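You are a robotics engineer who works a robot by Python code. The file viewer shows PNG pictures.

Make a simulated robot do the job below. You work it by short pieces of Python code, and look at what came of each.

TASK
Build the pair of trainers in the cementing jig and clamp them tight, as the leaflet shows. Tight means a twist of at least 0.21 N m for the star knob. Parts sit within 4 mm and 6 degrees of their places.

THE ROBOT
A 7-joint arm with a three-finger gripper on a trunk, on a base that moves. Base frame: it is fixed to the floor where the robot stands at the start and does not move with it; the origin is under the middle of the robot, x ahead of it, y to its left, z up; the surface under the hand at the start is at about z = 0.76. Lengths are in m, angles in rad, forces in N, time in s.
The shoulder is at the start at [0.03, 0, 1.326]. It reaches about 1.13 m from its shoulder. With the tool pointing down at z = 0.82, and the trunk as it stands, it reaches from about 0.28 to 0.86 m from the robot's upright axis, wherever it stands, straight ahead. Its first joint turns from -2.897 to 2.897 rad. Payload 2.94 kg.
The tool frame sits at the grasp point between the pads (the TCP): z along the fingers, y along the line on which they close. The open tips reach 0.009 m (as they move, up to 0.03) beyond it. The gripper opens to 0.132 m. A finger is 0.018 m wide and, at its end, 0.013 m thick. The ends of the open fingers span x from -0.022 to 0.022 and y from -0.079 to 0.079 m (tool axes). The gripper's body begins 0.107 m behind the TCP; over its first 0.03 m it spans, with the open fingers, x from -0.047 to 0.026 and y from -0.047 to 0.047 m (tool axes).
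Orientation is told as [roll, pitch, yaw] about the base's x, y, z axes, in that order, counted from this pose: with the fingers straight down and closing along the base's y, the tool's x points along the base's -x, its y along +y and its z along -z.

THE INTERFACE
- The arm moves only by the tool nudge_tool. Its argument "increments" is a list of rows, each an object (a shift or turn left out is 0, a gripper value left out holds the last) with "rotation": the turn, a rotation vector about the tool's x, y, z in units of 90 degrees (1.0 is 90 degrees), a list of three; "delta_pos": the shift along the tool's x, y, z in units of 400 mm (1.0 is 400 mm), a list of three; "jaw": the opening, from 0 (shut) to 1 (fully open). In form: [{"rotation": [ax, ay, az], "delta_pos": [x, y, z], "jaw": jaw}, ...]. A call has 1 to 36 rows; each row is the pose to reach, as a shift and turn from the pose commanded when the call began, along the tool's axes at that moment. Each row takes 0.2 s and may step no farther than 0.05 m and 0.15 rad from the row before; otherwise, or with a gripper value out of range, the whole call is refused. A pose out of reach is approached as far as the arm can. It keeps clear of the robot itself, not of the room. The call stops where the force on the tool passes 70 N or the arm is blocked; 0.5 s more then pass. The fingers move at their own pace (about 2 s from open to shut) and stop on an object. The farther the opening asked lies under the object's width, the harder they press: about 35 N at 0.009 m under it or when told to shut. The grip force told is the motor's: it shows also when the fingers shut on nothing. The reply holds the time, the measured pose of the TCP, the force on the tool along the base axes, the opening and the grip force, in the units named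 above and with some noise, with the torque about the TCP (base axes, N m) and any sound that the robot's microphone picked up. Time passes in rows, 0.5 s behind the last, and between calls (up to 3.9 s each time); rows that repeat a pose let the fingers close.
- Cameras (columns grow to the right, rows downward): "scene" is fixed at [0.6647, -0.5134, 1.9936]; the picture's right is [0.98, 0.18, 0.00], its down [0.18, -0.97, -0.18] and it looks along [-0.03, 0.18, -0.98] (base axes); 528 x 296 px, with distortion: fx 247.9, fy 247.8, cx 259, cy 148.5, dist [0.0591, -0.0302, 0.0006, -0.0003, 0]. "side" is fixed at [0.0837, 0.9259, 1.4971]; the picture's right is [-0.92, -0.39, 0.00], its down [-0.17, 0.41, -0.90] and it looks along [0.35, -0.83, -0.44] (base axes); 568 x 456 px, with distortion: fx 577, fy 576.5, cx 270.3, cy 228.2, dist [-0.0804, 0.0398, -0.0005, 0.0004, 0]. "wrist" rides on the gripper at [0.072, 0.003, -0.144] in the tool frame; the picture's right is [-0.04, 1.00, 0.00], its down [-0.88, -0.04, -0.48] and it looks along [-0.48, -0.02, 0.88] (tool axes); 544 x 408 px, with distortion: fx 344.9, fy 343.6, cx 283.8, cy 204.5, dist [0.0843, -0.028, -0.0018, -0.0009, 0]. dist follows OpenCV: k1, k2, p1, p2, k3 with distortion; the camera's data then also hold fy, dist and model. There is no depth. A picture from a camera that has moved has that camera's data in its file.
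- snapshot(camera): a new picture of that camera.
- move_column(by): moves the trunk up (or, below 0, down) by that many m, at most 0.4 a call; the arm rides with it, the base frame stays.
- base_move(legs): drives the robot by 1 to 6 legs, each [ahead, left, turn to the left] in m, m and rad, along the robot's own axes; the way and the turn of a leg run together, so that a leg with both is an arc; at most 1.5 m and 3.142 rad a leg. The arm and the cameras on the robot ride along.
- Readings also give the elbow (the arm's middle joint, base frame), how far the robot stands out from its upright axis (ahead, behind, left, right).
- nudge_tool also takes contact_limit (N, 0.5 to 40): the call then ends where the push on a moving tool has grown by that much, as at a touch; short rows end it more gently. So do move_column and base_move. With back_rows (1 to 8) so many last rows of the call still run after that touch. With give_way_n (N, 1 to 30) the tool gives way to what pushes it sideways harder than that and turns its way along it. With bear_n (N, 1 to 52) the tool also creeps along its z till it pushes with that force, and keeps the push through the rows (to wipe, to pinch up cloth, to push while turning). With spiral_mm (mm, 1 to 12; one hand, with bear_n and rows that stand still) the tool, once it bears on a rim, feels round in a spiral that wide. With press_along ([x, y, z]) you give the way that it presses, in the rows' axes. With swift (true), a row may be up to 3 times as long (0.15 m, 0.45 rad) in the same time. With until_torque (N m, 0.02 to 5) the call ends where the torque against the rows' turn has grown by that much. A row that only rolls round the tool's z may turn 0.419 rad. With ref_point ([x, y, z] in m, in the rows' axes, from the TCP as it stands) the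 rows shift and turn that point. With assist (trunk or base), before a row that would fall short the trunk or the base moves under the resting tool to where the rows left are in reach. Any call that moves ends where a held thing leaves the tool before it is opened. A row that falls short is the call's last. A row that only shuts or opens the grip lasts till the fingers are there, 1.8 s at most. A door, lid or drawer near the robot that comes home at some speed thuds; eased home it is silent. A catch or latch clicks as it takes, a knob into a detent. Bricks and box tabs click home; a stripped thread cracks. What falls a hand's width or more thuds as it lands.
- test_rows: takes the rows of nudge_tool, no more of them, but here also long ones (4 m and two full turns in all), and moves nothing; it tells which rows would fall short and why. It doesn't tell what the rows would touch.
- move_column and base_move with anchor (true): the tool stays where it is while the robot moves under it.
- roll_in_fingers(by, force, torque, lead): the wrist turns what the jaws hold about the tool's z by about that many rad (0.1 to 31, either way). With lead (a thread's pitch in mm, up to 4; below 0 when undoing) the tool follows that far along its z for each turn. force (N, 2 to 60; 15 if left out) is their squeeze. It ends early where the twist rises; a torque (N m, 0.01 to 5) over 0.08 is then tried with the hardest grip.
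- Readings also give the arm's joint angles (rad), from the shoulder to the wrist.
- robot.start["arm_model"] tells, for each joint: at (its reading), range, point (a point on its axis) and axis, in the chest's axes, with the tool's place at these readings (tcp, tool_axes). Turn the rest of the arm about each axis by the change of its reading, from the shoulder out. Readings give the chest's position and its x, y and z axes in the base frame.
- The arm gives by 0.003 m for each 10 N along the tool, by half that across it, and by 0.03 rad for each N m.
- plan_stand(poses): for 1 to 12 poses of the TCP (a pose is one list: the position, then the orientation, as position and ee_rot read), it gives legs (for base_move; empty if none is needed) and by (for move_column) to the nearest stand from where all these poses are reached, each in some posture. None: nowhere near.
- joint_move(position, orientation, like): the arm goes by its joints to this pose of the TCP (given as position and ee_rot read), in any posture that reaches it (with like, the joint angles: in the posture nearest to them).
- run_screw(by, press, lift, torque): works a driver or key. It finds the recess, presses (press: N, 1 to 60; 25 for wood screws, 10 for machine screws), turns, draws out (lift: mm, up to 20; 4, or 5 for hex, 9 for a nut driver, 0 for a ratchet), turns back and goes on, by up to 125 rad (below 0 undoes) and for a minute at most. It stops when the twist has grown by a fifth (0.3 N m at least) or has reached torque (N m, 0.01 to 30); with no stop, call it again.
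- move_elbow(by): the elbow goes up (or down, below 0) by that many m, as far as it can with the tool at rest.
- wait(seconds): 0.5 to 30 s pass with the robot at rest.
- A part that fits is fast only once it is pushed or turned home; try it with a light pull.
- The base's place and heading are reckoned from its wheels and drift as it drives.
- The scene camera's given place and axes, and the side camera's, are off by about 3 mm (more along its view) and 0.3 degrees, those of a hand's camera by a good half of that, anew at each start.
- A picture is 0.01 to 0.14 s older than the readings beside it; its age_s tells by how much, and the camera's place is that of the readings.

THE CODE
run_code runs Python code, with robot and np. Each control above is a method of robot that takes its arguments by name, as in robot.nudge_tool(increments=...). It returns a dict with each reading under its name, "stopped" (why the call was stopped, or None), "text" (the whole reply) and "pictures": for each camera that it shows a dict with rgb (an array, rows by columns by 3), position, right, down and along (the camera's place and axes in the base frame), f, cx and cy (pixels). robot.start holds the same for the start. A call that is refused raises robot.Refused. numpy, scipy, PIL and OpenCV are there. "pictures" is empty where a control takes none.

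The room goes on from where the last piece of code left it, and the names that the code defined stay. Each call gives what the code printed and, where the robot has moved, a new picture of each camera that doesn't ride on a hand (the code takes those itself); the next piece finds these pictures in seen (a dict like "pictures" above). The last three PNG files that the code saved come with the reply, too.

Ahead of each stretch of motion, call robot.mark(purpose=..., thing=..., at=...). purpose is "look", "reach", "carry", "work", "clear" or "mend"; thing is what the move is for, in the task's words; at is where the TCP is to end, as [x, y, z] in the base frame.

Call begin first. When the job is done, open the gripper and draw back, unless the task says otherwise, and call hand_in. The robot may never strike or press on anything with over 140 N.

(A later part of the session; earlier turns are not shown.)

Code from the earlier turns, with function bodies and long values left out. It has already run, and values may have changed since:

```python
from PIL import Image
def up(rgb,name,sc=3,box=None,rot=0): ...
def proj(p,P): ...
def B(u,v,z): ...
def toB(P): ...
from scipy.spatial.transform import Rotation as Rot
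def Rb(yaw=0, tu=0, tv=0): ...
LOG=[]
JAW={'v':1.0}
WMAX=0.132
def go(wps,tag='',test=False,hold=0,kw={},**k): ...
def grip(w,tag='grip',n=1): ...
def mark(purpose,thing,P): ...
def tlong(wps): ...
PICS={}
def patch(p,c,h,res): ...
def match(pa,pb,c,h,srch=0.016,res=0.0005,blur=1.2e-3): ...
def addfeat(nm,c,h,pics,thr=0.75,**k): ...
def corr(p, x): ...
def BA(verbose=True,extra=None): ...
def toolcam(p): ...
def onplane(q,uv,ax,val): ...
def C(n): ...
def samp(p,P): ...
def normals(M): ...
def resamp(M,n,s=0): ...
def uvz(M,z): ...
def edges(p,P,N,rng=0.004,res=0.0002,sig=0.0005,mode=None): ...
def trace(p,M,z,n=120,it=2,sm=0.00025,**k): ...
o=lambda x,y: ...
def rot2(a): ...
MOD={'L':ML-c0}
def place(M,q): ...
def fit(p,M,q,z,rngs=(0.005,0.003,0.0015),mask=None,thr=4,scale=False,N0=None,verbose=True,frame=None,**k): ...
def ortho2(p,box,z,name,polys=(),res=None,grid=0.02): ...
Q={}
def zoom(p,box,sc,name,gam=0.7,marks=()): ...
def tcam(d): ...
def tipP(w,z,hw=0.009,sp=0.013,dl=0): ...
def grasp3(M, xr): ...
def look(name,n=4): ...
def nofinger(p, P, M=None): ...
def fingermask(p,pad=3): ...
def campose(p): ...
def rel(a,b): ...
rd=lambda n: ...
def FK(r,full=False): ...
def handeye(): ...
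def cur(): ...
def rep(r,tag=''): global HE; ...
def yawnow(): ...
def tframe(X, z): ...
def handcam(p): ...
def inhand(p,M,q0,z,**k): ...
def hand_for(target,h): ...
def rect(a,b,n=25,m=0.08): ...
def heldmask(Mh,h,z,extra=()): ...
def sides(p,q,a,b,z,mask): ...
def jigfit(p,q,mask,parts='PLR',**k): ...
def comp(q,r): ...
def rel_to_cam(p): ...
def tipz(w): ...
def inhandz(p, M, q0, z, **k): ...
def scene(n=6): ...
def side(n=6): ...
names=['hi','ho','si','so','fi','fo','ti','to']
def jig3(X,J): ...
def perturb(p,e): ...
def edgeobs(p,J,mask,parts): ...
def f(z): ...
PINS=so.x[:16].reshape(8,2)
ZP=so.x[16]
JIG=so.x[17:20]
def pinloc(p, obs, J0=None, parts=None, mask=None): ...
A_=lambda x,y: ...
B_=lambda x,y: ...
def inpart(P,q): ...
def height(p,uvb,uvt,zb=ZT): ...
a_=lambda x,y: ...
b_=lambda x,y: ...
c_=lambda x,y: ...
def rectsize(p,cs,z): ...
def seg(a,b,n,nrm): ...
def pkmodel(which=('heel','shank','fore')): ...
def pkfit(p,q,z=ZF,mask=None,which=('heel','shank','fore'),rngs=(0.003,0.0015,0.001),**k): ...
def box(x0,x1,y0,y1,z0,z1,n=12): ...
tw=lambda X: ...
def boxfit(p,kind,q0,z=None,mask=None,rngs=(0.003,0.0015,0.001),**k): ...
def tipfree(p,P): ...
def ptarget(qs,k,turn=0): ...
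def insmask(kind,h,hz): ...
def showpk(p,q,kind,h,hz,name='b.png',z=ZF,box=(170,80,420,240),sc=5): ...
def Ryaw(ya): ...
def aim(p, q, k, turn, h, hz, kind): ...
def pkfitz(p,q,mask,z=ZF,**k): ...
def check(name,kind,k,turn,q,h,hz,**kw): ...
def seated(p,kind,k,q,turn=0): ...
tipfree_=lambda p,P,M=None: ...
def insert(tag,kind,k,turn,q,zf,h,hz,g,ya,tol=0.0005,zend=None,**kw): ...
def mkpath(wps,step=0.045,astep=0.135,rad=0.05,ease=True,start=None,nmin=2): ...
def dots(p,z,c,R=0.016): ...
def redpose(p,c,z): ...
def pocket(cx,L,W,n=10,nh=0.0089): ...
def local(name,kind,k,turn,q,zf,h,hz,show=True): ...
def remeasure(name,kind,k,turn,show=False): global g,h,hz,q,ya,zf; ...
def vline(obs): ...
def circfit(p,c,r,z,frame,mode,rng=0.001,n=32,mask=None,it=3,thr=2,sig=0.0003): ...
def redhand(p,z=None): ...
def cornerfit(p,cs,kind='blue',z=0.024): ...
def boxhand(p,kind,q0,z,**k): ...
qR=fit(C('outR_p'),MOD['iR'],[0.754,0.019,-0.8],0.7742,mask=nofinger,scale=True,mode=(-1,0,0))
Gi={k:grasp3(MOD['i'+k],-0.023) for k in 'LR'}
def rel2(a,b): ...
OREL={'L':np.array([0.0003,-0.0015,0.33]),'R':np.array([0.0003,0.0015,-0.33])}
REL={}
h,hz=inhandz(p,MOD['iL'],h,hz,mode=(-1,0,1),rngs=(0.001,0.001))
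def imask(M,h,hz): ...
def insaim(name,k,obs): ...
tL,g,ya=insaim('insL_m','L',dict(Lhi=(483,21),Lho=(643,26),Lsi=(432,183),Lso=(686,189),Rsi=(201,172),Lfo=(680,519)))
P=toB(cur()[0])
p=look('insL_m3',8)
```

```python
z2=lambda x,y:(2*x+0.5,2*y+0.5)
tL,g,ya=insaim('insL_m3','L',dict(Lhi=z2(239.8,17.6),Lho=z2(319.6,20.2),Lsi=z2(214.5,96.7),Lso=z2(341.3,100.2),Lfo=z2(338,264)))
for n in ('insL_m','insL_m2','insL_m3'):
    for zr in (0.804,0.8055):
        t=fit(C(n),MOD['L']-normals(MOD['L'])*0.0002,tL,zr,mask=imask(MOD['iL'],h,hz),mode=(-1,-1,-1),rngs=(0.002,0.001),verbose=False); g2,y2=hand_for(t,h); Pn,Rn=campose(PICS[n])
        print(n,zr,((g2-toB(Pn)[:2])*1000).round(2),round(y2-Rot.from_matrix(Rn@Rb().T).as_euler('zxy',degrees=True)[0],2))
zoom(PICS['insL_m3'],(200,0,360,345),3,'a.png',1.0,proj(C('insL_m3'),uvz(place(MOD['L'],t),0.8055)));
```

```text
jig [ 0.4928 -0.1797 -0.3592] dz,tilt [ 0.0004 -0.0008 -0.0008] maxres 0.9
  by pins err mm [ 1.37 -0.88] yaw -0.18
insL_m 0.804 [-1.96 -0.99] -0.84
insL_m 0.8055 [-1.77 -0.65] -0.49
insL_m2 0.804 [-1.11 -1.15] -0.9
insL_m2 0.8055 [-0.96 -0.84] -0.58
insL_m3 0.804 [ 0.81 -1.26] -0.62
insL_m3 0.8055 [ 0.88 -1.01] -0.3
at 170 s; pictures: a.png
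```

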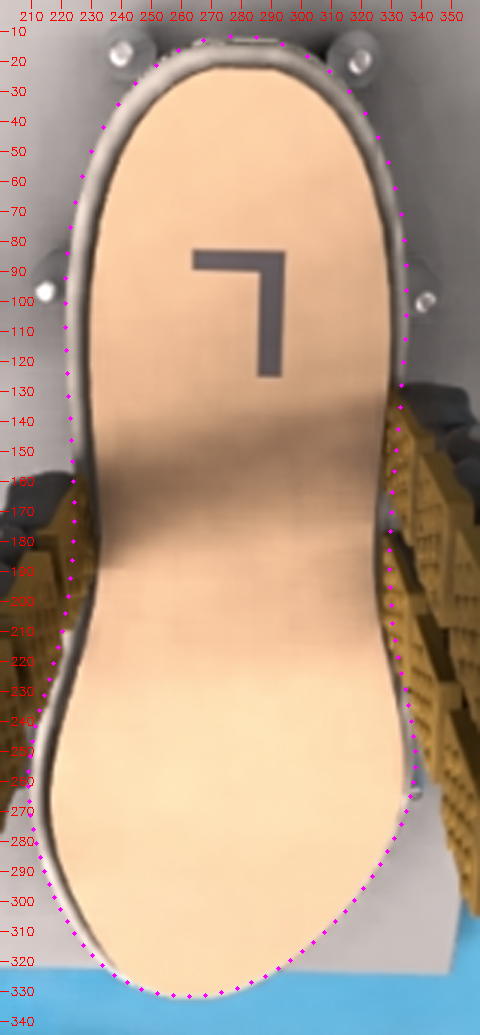

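```python
def rimerr(n,k,t0,zr=0.8055):
    t=fit(C(n),MOD[k]-normals(MOD[k])*0.0002,t0,zr,mask=imask(MOD['i'+k],h,hz),mode=(-1,-1,-1),rngs=(0.002,0.001),verbose=False); g2,y2=hand_for(t,h); Pn,Rn=campose(PICS[n])
    e=g2-toB(Pn)[:2]; ey=y2-Rot.from_matrix(Rn@Rb().T).as_euler('zxy',degrees=True)[0]; print('  rim err',(e*1000).round(2),round(ey,2)); return t,e,ey
P=toB(cur()[0])
go([(B(P[0]+0.00065,P[1]-0.0008,P[2]),Ryaw(yawnow()-0.25),None)],'trim',step=0.002,nmin=1,ease=False,hold=1)
p=look('insL_m4',8); t,e,ey=rimerr('insL_m4','L',t)
zoom(p,(200,0,360,345),3,'a.png',1.0,proj(C(p),uvz(place(MOD['L'],t),0.8055)));
```

```text
trim t=170.4 uvz [ 0.4682 -0.1163  0.8348] yaw 3.39 zax [-0.0041 -0.0011] F [ 0.8 -0.5 -0.6] T [-0.01 -0.03 -0.01] w 0.0517 ff 16.7 stop None
  rim err [ 0.66 -0.19] -0.52
at 170 s; pictures: scene, side, a.png
```

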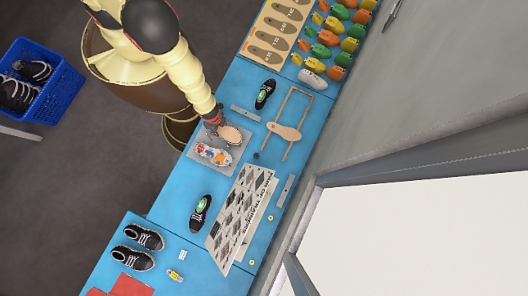

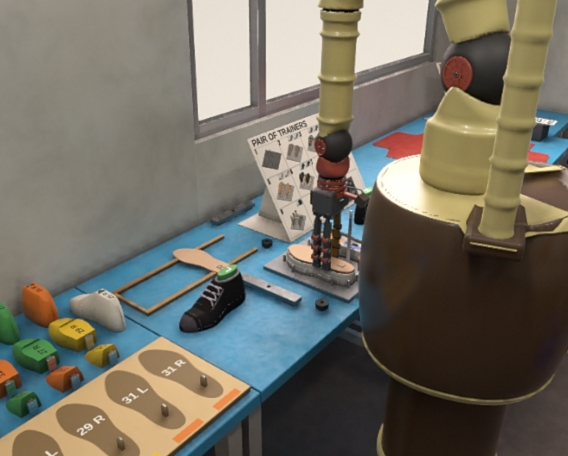

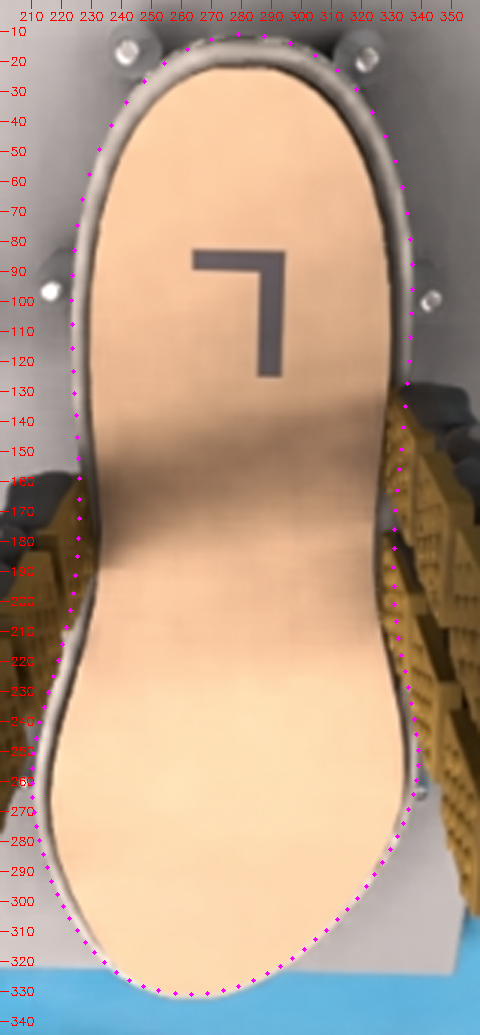

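```python
P=toB(cur()[0])
go([(B(P[0]+0.0003,P[1]-0.0001,P[2]),Ryaw(yawnow()-0.35),None)],'trim',step=0.002,nmin=1,ease=False,hold=1)
p=look('insL_m5',8); t,e,ey=rimerr('insL_m5','L',t)
if abs(e[0])<0.0008 and abs(e[1]+np.radians(ey)*0.09)<0.0008 and abs(e[1]-np.radians(ey)*0.06)<0.0008:
    P,_=cur(); mark('clear','left insole',P+[0,0,0.06]); grip(0.058,'open'); p=look('insL_o')
    inhandz(p,MOD['iL'],h,0.037,mode=(-1,0,1))
up(p['rgb'],'a.png',2)
```

```text
trim t=171.0 uvz [ 0.4685 -0.1154  0.8359] yaw 2.97 zax [-0.0038 -0.0003] F [-0.8 -0.4 -0.3] T [ 0.01 -0.01  0.  ] w 0.0517 ff 16.3 stop None
  rim err [-0.17 -0.52] -0.07
open t=172.4 uvz [ 0.4681 -0.1168  0.8354] yaw 2.88 zax [ 0.0012 -0.0016] F [ 0.2 -0.3  0.4] T [ 0.06 -0.02  0.02] w 0.0577 ff 0.0 stop None
    ['mean force: [0.1, -0.12, -0.04]']
  fit [ 0.0237 -0.0027 -3.1864] n 120 inl 120 rms 0.17
  depth 0.0376
at 172 s; pictures: scene, side, a.png
```

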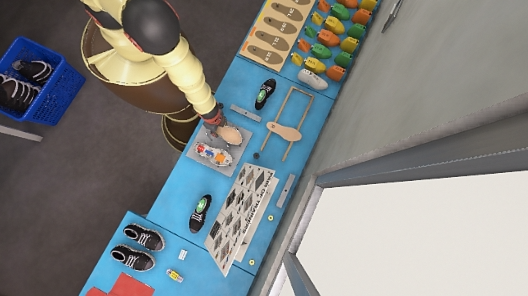

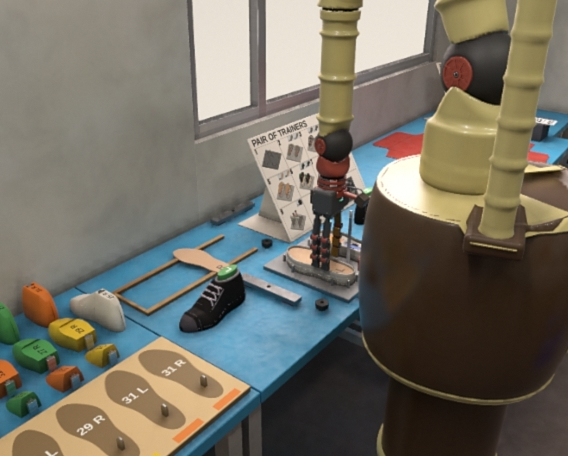

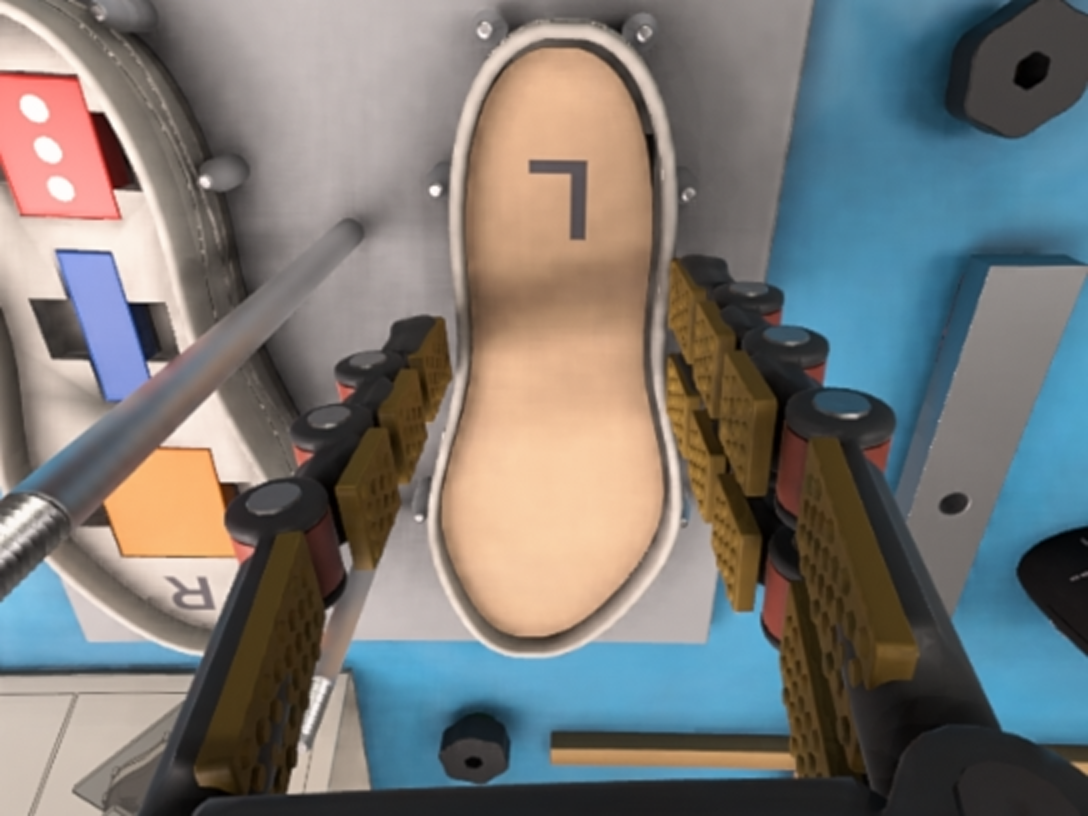

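```python
print(cur()); print(Gi); print(Q); print(JIG); print(list(PICS.keys()))
print(JAW if not callable(JAW) else 'fn', WMAX)
```

```text
(array([ 0.4219, -0.234 ,  0.8354]), array([[-0.9777,  0.2099,  0.0008],
       [ 0.2099,  0.9777, -0.0019],
       [-0.0012, -0.0016, -1.    ]]))
{'L': (array([-0.0231,  0.0015]), np.float64(3.2999999999999456), np.float64(0.0513407074153748)), 'R': (array([-0.0229, -0.0015]), np.float64(3.499999999999945), np.float64(0.05141872493043989))}
{'outL': array([ 0.7548,  0.2045, -0.2386]), 'outR': array([ 0.7538,  0.116 , -1.0253]), 'jigR': array([ 0.4939, -0.2425, -0.9655, -0.0001]), 'jigL': array([ 0.494, -0.119, -0.05 ]), 'midR_o': array([ 0.4915, -0.2415, -0.6786]), 'midL_o': array([ 0.4933, -0.1157, -0.5653]), 'red2': array([ 0.814 , -0.1557, -0.8159,  0.0002]), 'blue2': array([ 0.8875, -0.1031, 83.9466,  0.0238]), 'shoeL': array([ 0.4906, -0.1154, -0.414 ]), 'shoeR': array([ 0.4894, -0.2398, -0.6168])}
[ 0.4924 -0.1781 -0.4564]
['base1', 'outL_h', 'W0', 'S0', 'D0', 'outL_p', 'outL_d', 'outL_g', 'jigL_h', 'jigL_p', 'jigL_d', 'outR_p', 'outR_g', 'jigR_p', 'jigR_d', 'midR_p', 'midR_p2', 'midR_g', 'midR_h', 'midR_d', 'midR_o', 'midL_p', 'midL_g', 'midL_h', 'midL_d', 'midL_o', 'or2_p', 'or2_d', 'or2_g', 'or2_h', 'or2_m', 'or2_i', 'or2_o', 'or1_p', 'or1_g', 'or1_h', 'or1_m', 'or1_i', 'or1_m2', 'or1_i2', 'or1_o', 'red1_p', 'red1_d', 'red1_g', 'red1_h', 'red1_m', 'red1_m2', 'red1_m2b', 'red1_m3', 'red1_w0', 'red1_w1', 'red1_w2', 'red1_m4', 'red1_m5', 'red1_m6', 'red1_o', 'red2_p', 'red2_d', 'red2_g', 'red2_h', 'red2_m', 'red2_o', 'blue2_p', 'blue2_d', 'blue2_d2', 'blue2_g', 'blue2_h', 'blue2_m', 'blue2_i', 'blue2_o', 'blue1_p', 'blue1_d', 'blue1_h', 'blue1_m', 'blue1_i', 'blue1_o', 'insL_p', 'insL_d', 'insL_g', 'insL_h', 'insL_m', 'insL_m2',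 'insL_m3', 'insL_m4', 'insL_m5', 'insL_o']
{'v': 0.4393939393939394} 0.132
at 172 s; pictures: none, as the robot has not moved
```

```python
S=scene(); D=side()
up(S['rgb'],'s.png',3); up(D['rgb'],'d.png',2)
```

```text
at 172 s; pictures: s.png, d.png
```

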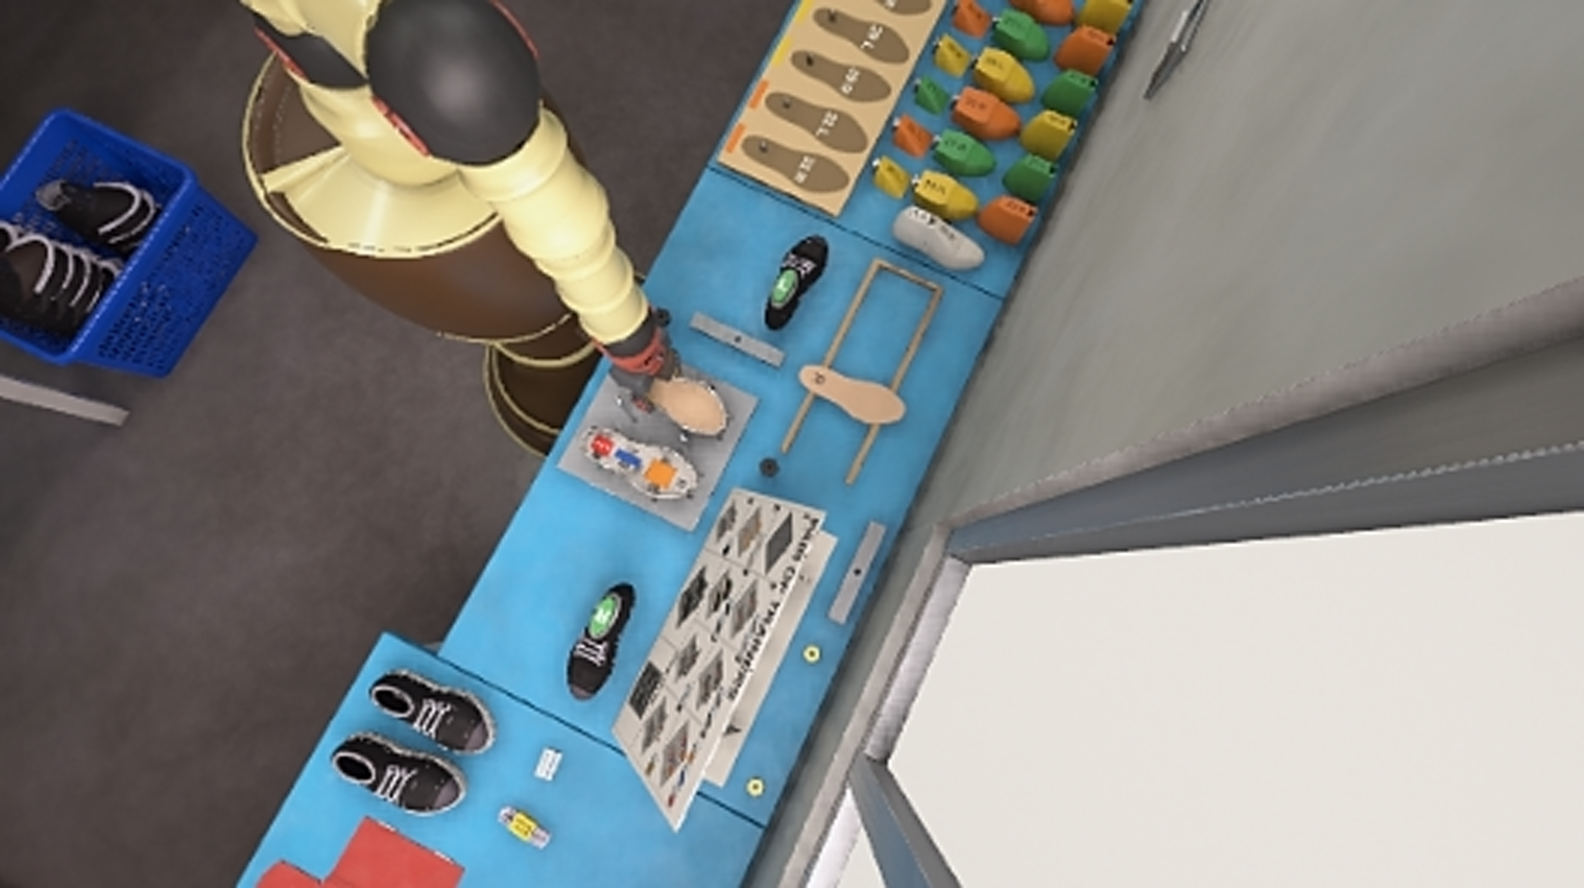

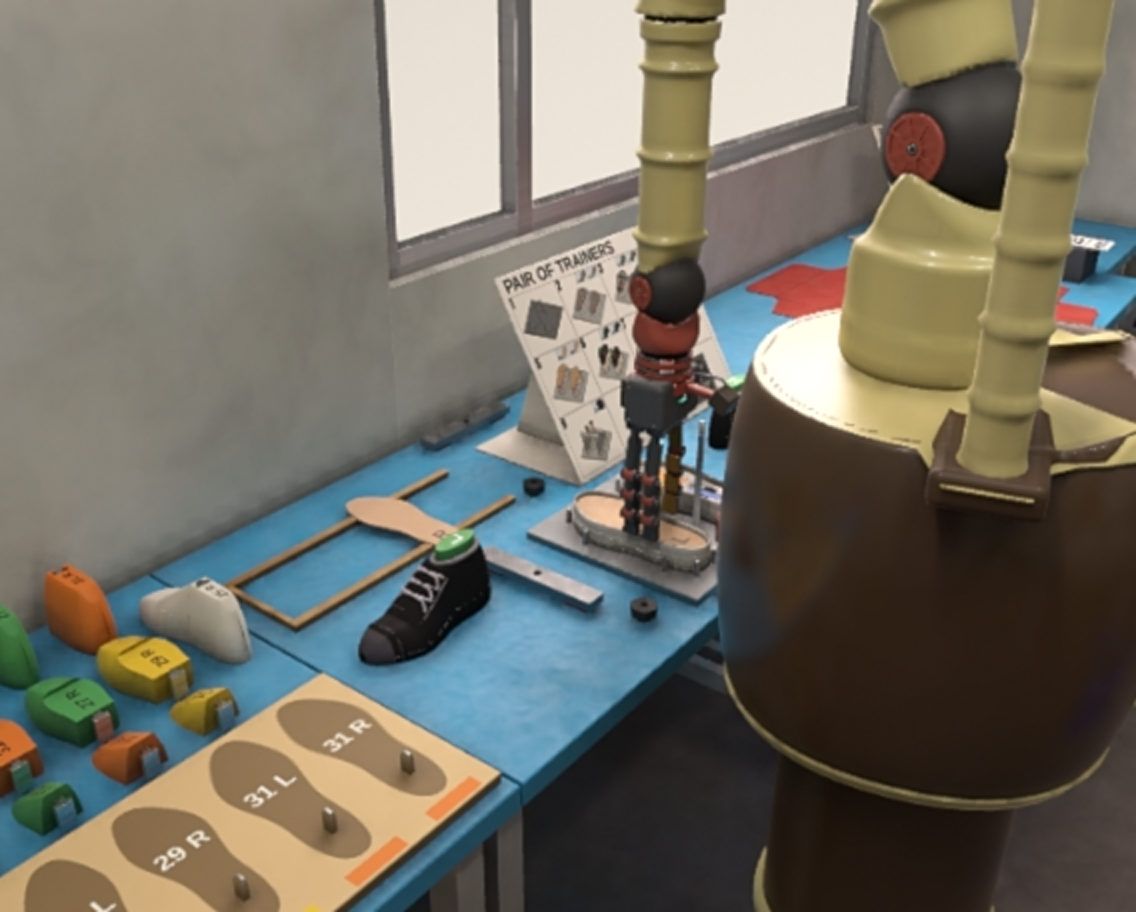

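```python
k='R'
t=comp(qR[:3],np.r_[Gi[k][0],Gi[k][1]]); print(t,Gi[k])
P0=toB(cur()[0])
mark('reach','right insole',B(t[0],t[1],0.7975))
go([(B(P0[0],P0[1],0.868),None,0.06),(B(t[0],t[1],0.868),Rb(t[2]),0.06),(B(t[0],t[1],0.822),Rb(t[2]),0.06)],'insR_p',rad=0.03)
p=look('insR_p'); up(p['rgb'],'w.png',2)
q=fit(C('insR_p'),MOD['iR'],qR[:3],0.7742,mask=nofinger)
t2=comp(q,np.r_[Gi[k][0],Gi[k][1]]); print(t2,(t2[:2]-toB(cur()[0])[:2])*1000)
```

```text
[0.7312 0.0172 2.7622] (array([-0.0229, -0.0015]), np.float64(3.499999999999945), np.float64(0.05141872493043989))
insR_p t=175.6 uvz [0.7319 0.0178 0.8209] yaw 2.83 zax [-0.0029  0.0045] F [-0.7 -0.1  1. ] T [ 0.01 -0.01  0.01] w 0.0594 ff 0.0 stop None
  fit [ 0.7535  0.0182 -0.7129] n 120 inl 118 rms 0.28
[0.7306 0.017  2.7871] [-1.2847 -0.8064]
at 176 s; pictures: scene, side, w.png
```

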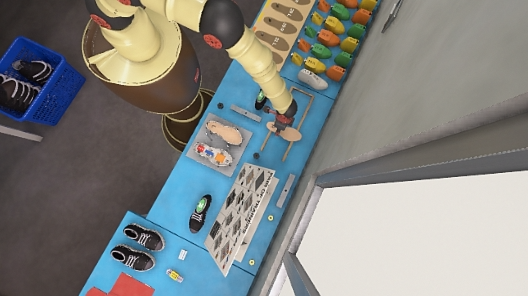

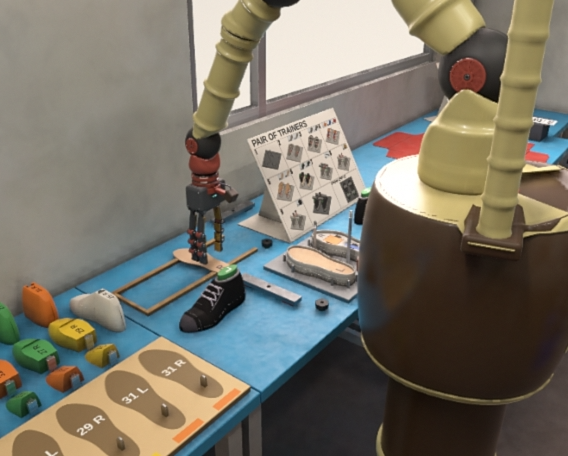

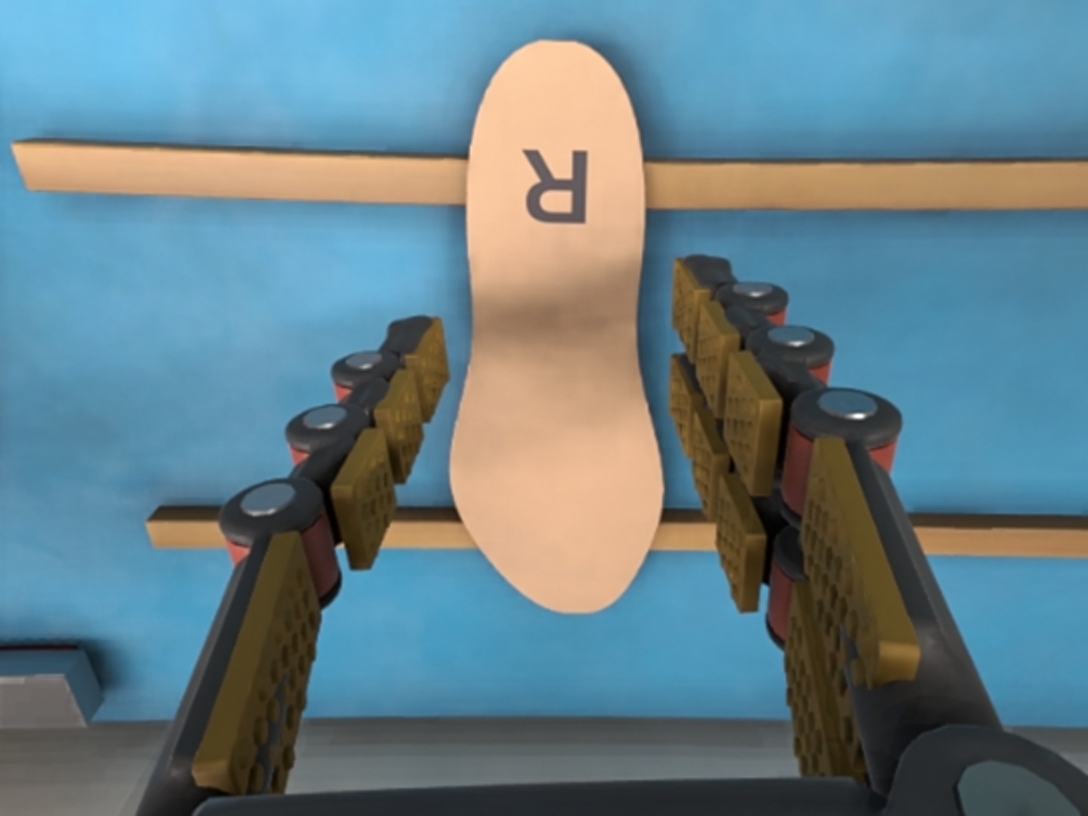

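```python
for tag,r in LOG:
    if tag.startswith('insL'): print(tag,toB(r['position']),r['grip_width'])
go([(B(t2[0],t2[1],0.7978),Rb(t2[2]),0.06)],'insR_d',step=0.015,hold=1)
grip(0.046,'insR_g')
p=look('insR_g'); up(p['rgb'],'w.png',2)
h,hz=inhandz(p,MOD['iR'],np.array([0.0229,0.0,-3.5]),0.024,mode=(-1,0,1)); print(h,hz)
```

```text
insR_d t=176.7 uvz [0.7292 0.0188 0.7991] yaw 2.93 zax [0.0058 0.0015] F [ 0.2 -0.1  0.3] T [-0.03 -0.01 -0.01] w 0.0594 ff 0.0 stop None
insR_g t=178.5 uvz [0.7294 0.019  0.799 ] yaw 2.89 zax [ 0.0038 -0.0005] F [-0.2 -0.1 -0.1] T [-0.01 -0.    0.02] w 0.052 ff 16.8 stop None
    ['mean force: [0.2, 0.13, 0.12]']
  fit [ 0.023   0.0003 -3.6563] n 76 inl 76 rms 0.18
  depth 0.0247
[ 0.023   0.0003 -3.6563] 0.024725394932057956
at 179 s; pictures: scene, side, w.png
```

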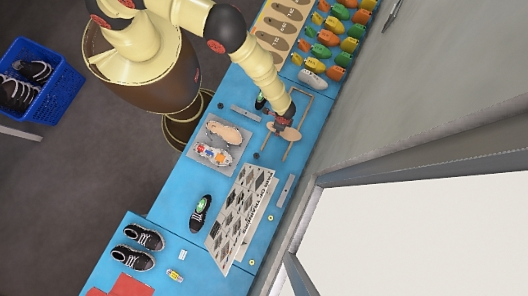

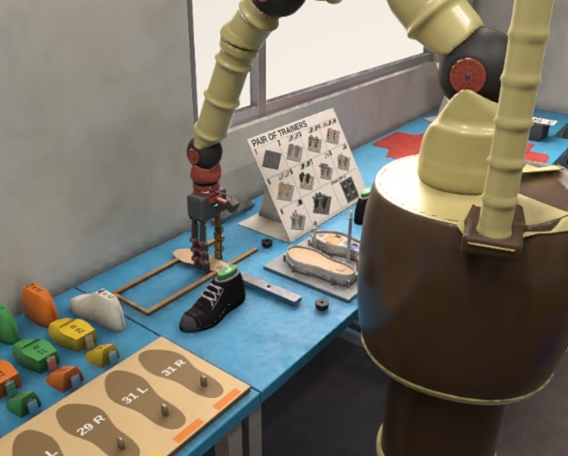

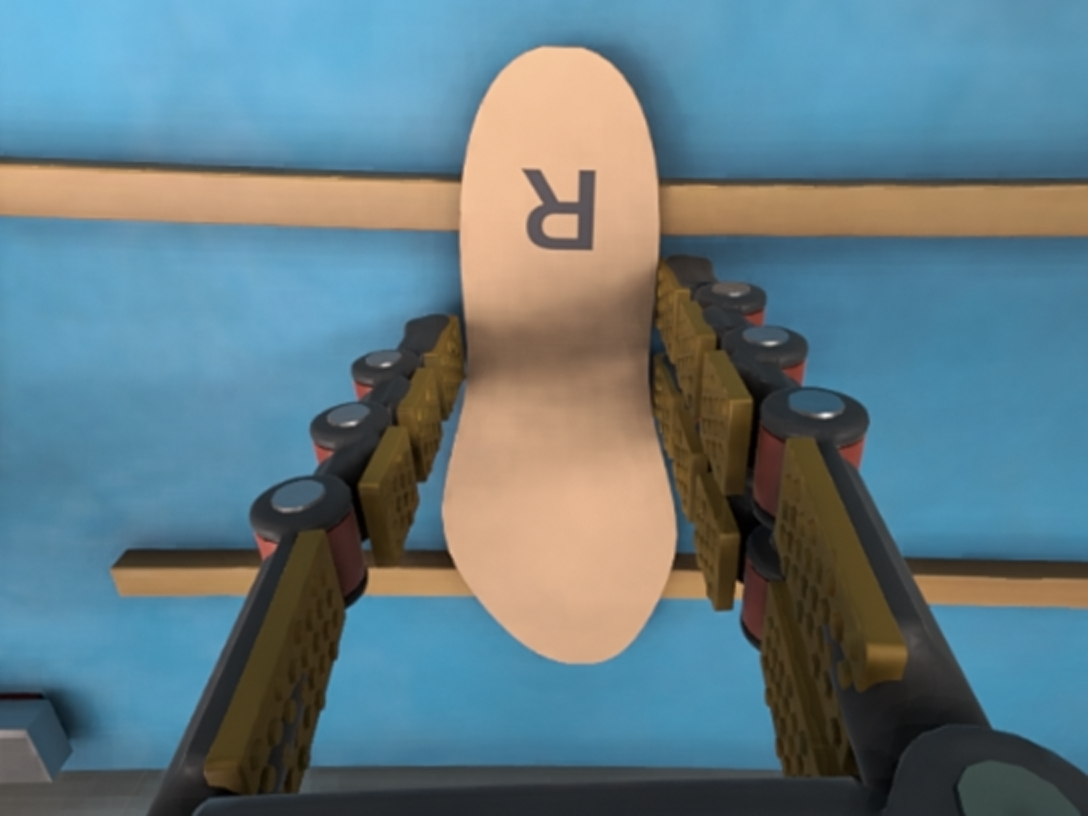

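```python
t=comp(Q['shoeR'],OREL['R']); g,ya=hand_for(t,h); print(t,g,ya)
P0=toB(cur()[0])
mark('carry','right insole',B(g[0],g[1],0.836))
go([(B(P0[0],P0[1],0.87),None,None),(B(0.60,-0.10,0.985),Rb(ya),None),(B(g[0],g[1],0.985),Rb(ya),None),(B(g[0],g[1],0.843),Rb(ya),None)],'insR_h',rad=[0.04,0.05,0.025],hold=1)
p=look('insR_h'); up(p['rgb'],'w.png',2)
h,hz=inhandz(p,MOD['iR'],h,hz,mode=(1,0,-1) if False else None); print(h,hz)
rimerr('insR_h','R',t)
```

```text
[ 0.4897 -0.2383 -0.9468] [ 0.4668 -0.2397] 2.7095784507206
insR_h t=182.4 uvz [ 0.4679 -0.2422  0.8438] yaw 2.83 zax [-0.0048 -0.0005] F [-0.1  0.3 -0.6] T [-0.01 -0.    0.03] w 0.052 ff 17.4 stop None
  fit [ 0.0232  0.0002 -3.68  ] n 81 inl 78 rms 0.19
  depth 0.0249
[ 0.0232  0.0002 -3.68  ] 0.024872971875316334
  rim err [-1.12  2.94] 0.88
at 182 s; pictures: scene, side, w.png
```

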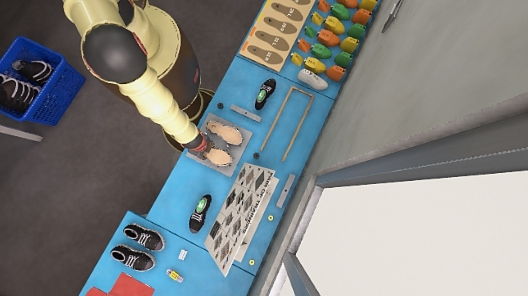

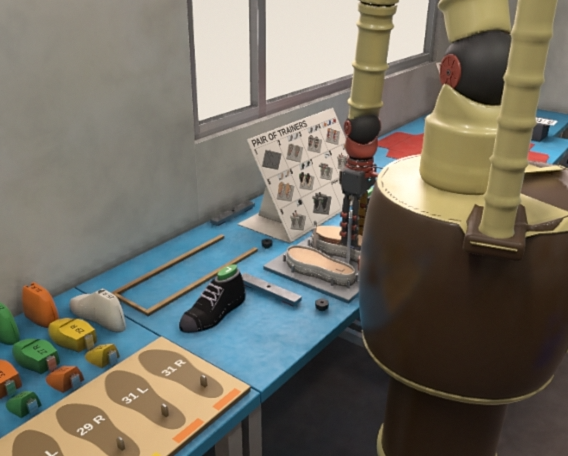

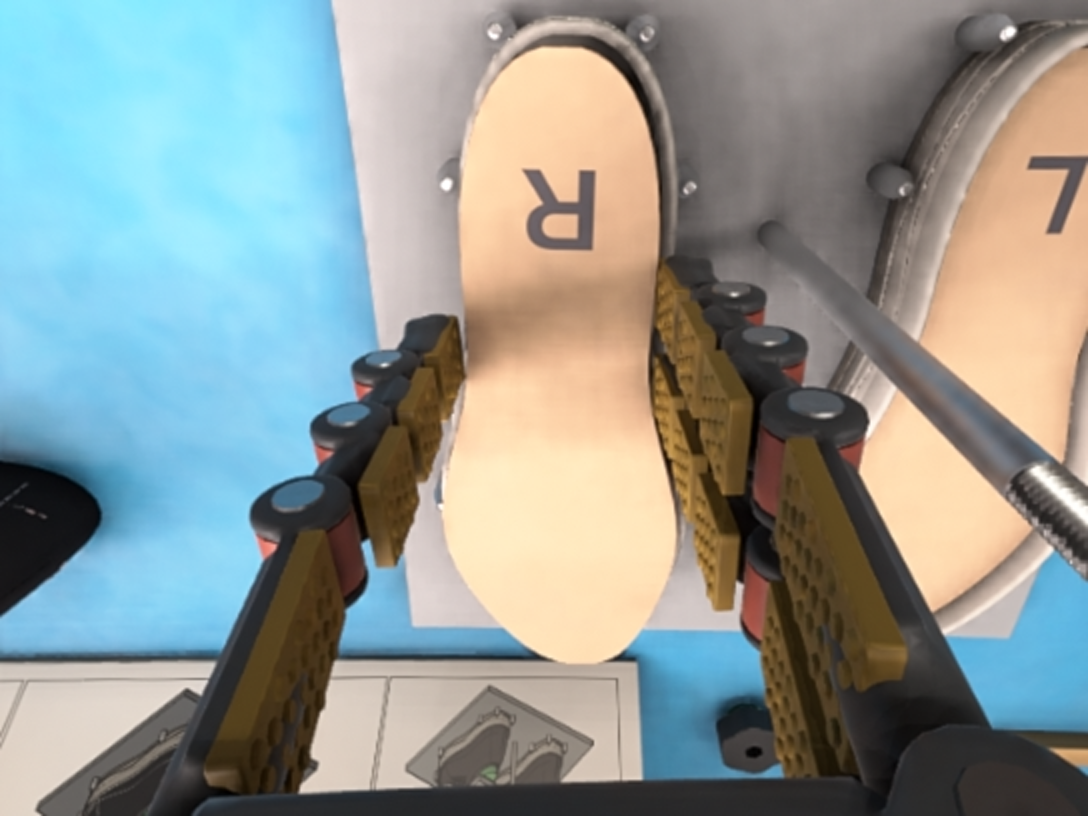

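```python
print(names,PINS)
pc=C('insR_h')
for s_,sg in (('L',1),('R',-1)):
    for n_,(x,y) in zip(names,PINS):
        print(s_+n_,np.round(z2(*proj(pc,jig3([x,y*sg,ZP],JIG))),0))
zoom(PICS['insR_h'],(200,0,370,110),7,'z.png')
```

```text
['hi', 'ho', 'si', 'so', 'fi', 'fo', 'ti', 'to'] [[-0.0964  0.0437]
 [-0.0964  0.0811]
 [-0.0604  0.0292]
 [-0.0604  0.0955]
 [ 0.0471  0.0159]
 [ 0.048   0.1046]
 [ 0.0966  0.0346]
 [ 0.0971  0.0737]]
Lhi [1004.   33.]
Lho [1163.   31.]
Lsi [903. 188.]
Lso [1158.  187.]
Lfi [787. 508.]
Lfo [1049.  515.]
Lti [815. 615.]
Lto [921. 619.]
Rhi [644.  34.]
Rho [492.  31.]
Rsi [687. 188.]
Rso [445. 185.]
Rfi [695. 507.]
Rfo [441. 506.]
Rti [633. 612.]
Rto [531. 612.]
at 182 s; pictures: z.png
```

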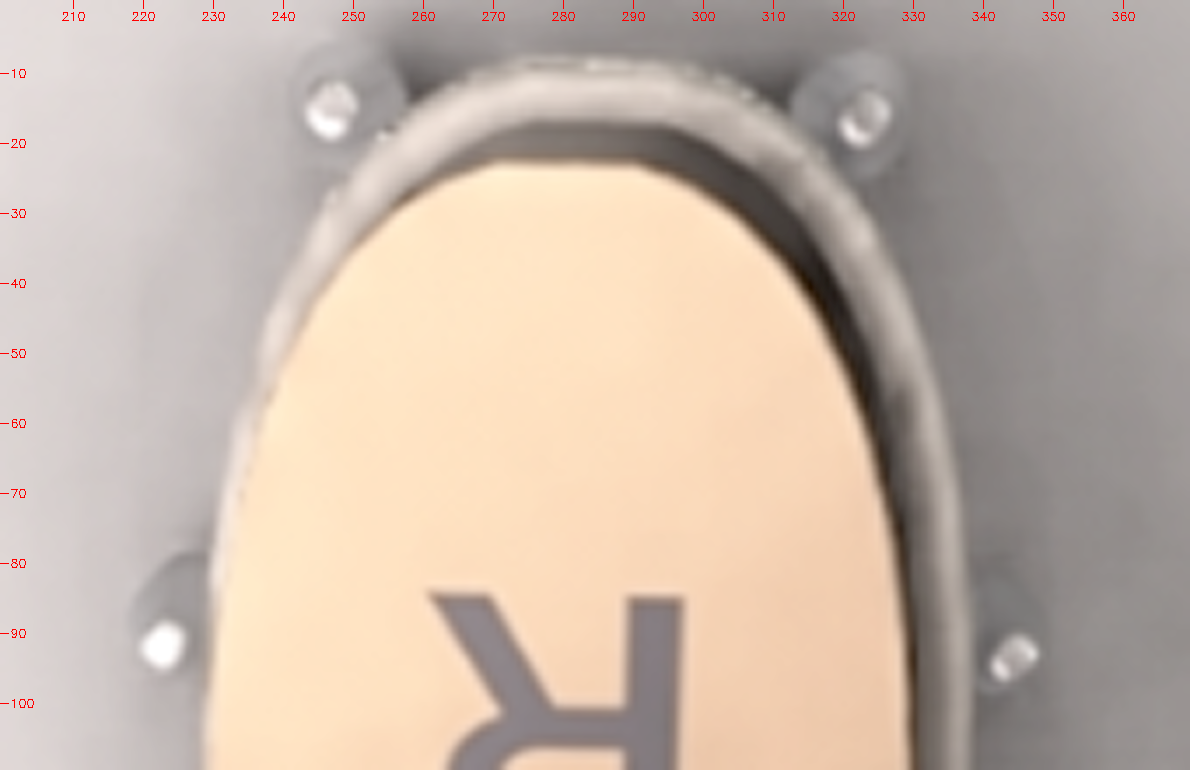

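```python
obs={'Rho':z2(246.9,15.1),'Rhi':z2(323.1,16.3),'Rso':z2(222.8,91.8),'Rsi':z2(344.3,93.5),'Lhi':(1006,33),'Lsi':(905,188)}
tp,gp,yp=insaim('insR_h','R',obs); print(tp,gp,yp, REL['R'])
tt,e,ey=rimerr('insR_h','R',t); print(tt)
print('prior',g,ya,(g-toB(cur()[0])[:2])*1000)
```

```text
jig [ 0.4923 -0.1777 -0.569 ] dz,tilt [-0.0001  0.001  -0.0009] maxres 0.8
  by pins err mm [-1.09  2.07] yaw -0.13
[ 0.49   -0.2388 -0.9879] [ 0.4669 -0.2401] 2.6920835734026407 [-0.0017 -0.0611 -0.4189]
  rim err [-1.12  2.94] 0.88
[ 0.4899 -0.2375  0.0282]
prior [ 0.4668 -0.2397] 2.7095784507206 [-1.1192  2.464 ]
at 182 s; pictures: none, as the robot has not moved
```

```python
P0=toB(cur()[0])
go([(B(P0[0]-0.0011,P0[1]+0.0023,0.8355),Ryaw(2.72),None)],'insR_m',step=0.004,ease=False,hold=1,kw=dict(contact_limit=5))
p=look('insR_m'); up(p['rgb'],'w.png',2)
tt,e,ey=rimerr('insR_m','R',t)
zoom(p,(200,0,370,130),6,'z.png')
```

```text
insR_m t=183.4 uvz [ 0.466  -0.2403  0.835 ] yaw 2.80 zax [-0.0062 -0.0026] F [-0.8 -0.7 -0.3] T [ 0.   -0.01 -0.03] w 0.052 ff 16.9 stop None
  rim err [ 0.32 -0.53] -0.22
at 183 s; pictures: scene, side, w.png, z.png
```

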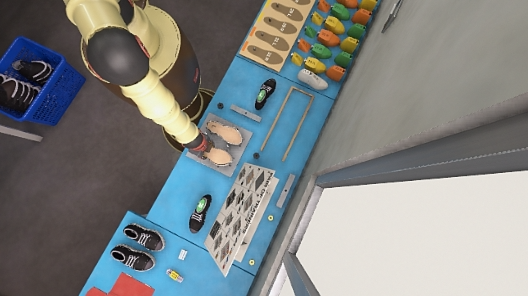

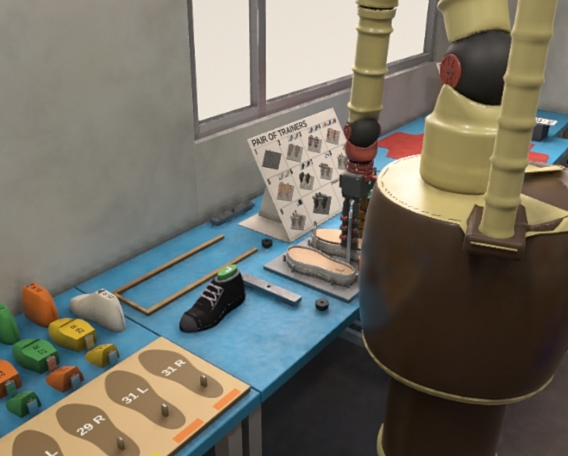

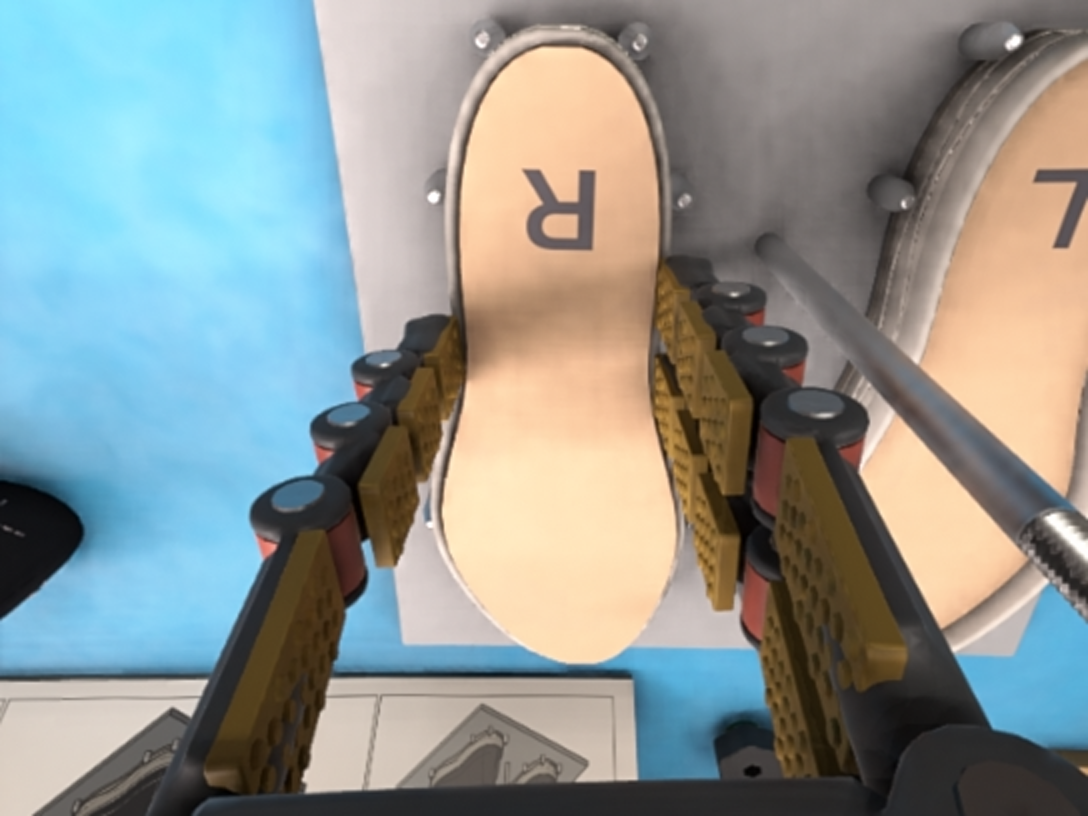

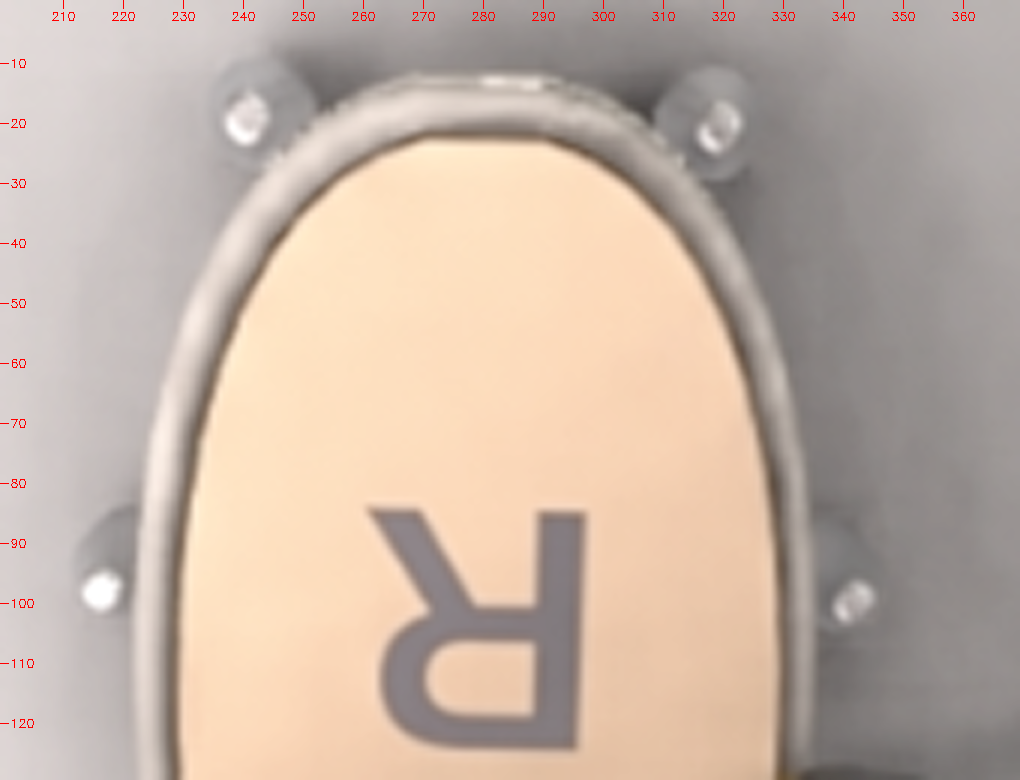

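```python
a=zoom(PICS['insL_m5'],(200,0,370,130),4,None); b=zoom(PICS['insR_m'],(200,0,370,130),4,None)
c=zoom(PICS['insL_m5'],(200,190,370,345),4,None); d=zoom(PICS['insR_m'],(200,190,370,345),4,None)
Image.fromarray(np.vstack([np.hstack([a,b]),np.hstack([c,d])])).save('z.png')
obs={'Rho':z2(240.7,19.0),'Rhi':z2(319.4,20.3),'Rso':z2(216.2,98.1),'Rsi':z2(341.7,99.6),'Lhi':(1014,42),'Lsi':(906,200)}
insaim('insR_m','R',obs)
```

```text
jig [ 0.4921 -0.1784 -0.6496] dz,tilt [ 0.0007  0.0009 -0.0019] maxres 1.5
  by pins err mm [ 0.52 -0.48] yaw -0.19
at 183 s; pictures: z.png
```

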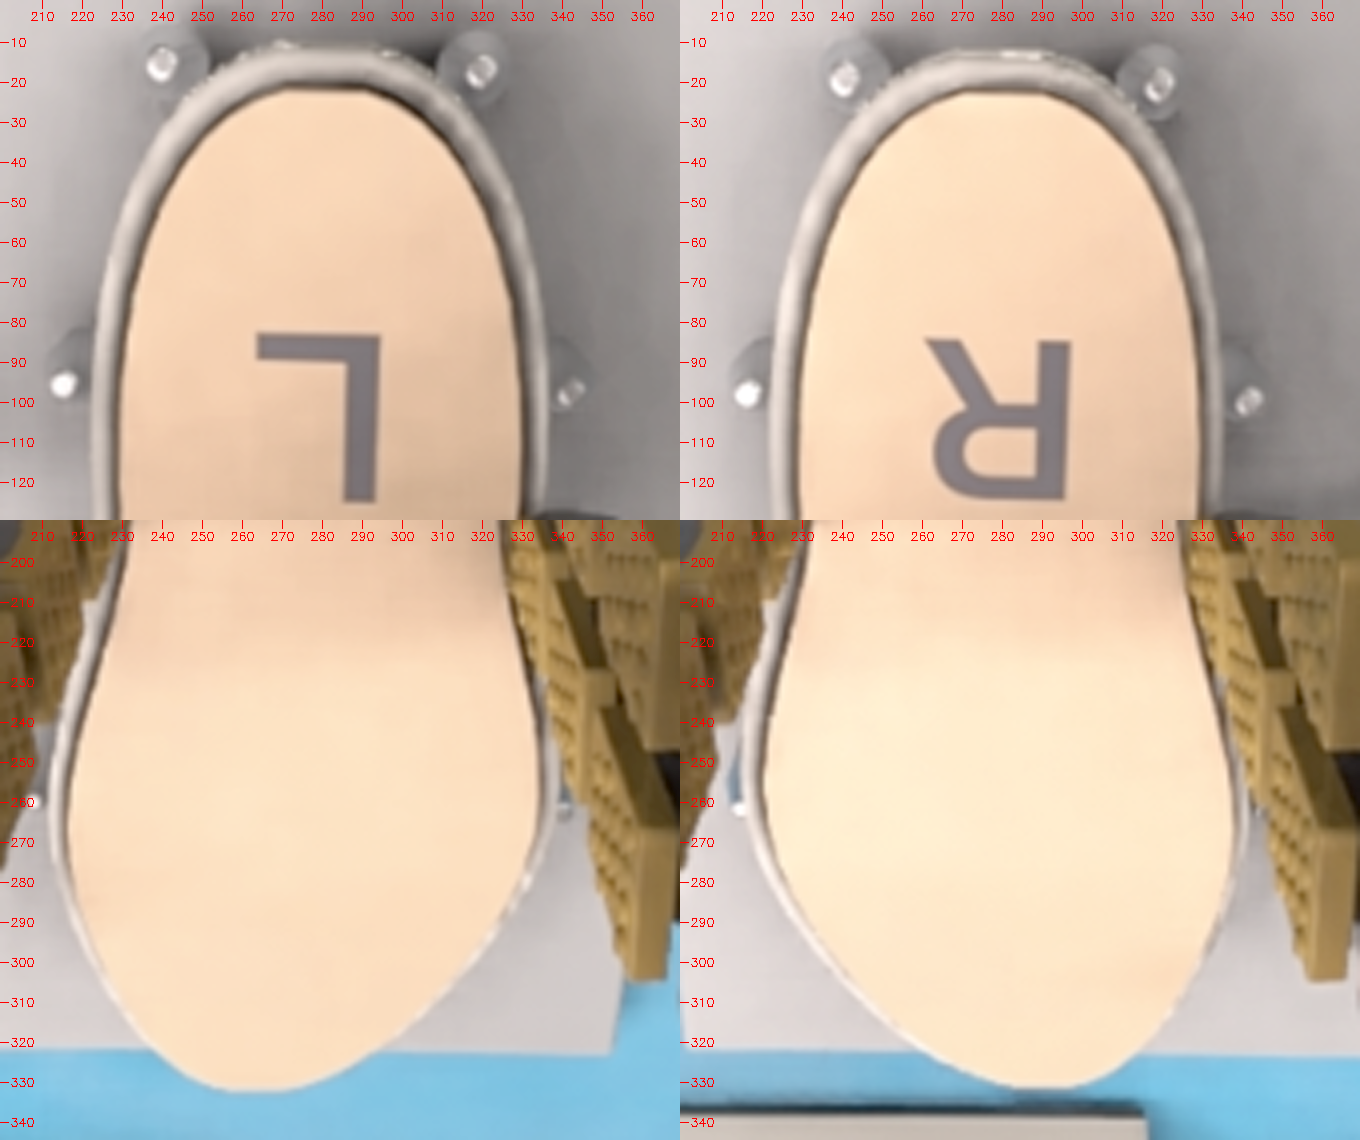

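```python
mark('clear','right insole',cur()[0])
grip(0.058,'insR_o')
p=look('insR_o'); up(p['rgb'],'w.png',2)
q,zz=inhandz(p,MOD['iR'],h,0.0376,mode=(-1,0,1)); print(q,zz)
```

```text
insR_o t=184.2 uvz [ 0.4675 -0.2383  0.8366] yaw 2.36 zax [-0.0056 -0.0012] F [-0.1 -0.   0.4] T [0. 0. 0.] w 0.0575 ff 0.1 stop None
    ['mean force: [0.18, 0.2, -0.07]']
  fit [ 0.0239  0.0003 -3.2968] n 120 inl 120 rms 0.18
  depth 0.0369
[ 0.0239  0.0003 -3.2968] 0.036872927356688956
at 184 s; pictures: scene, side, w.png
```

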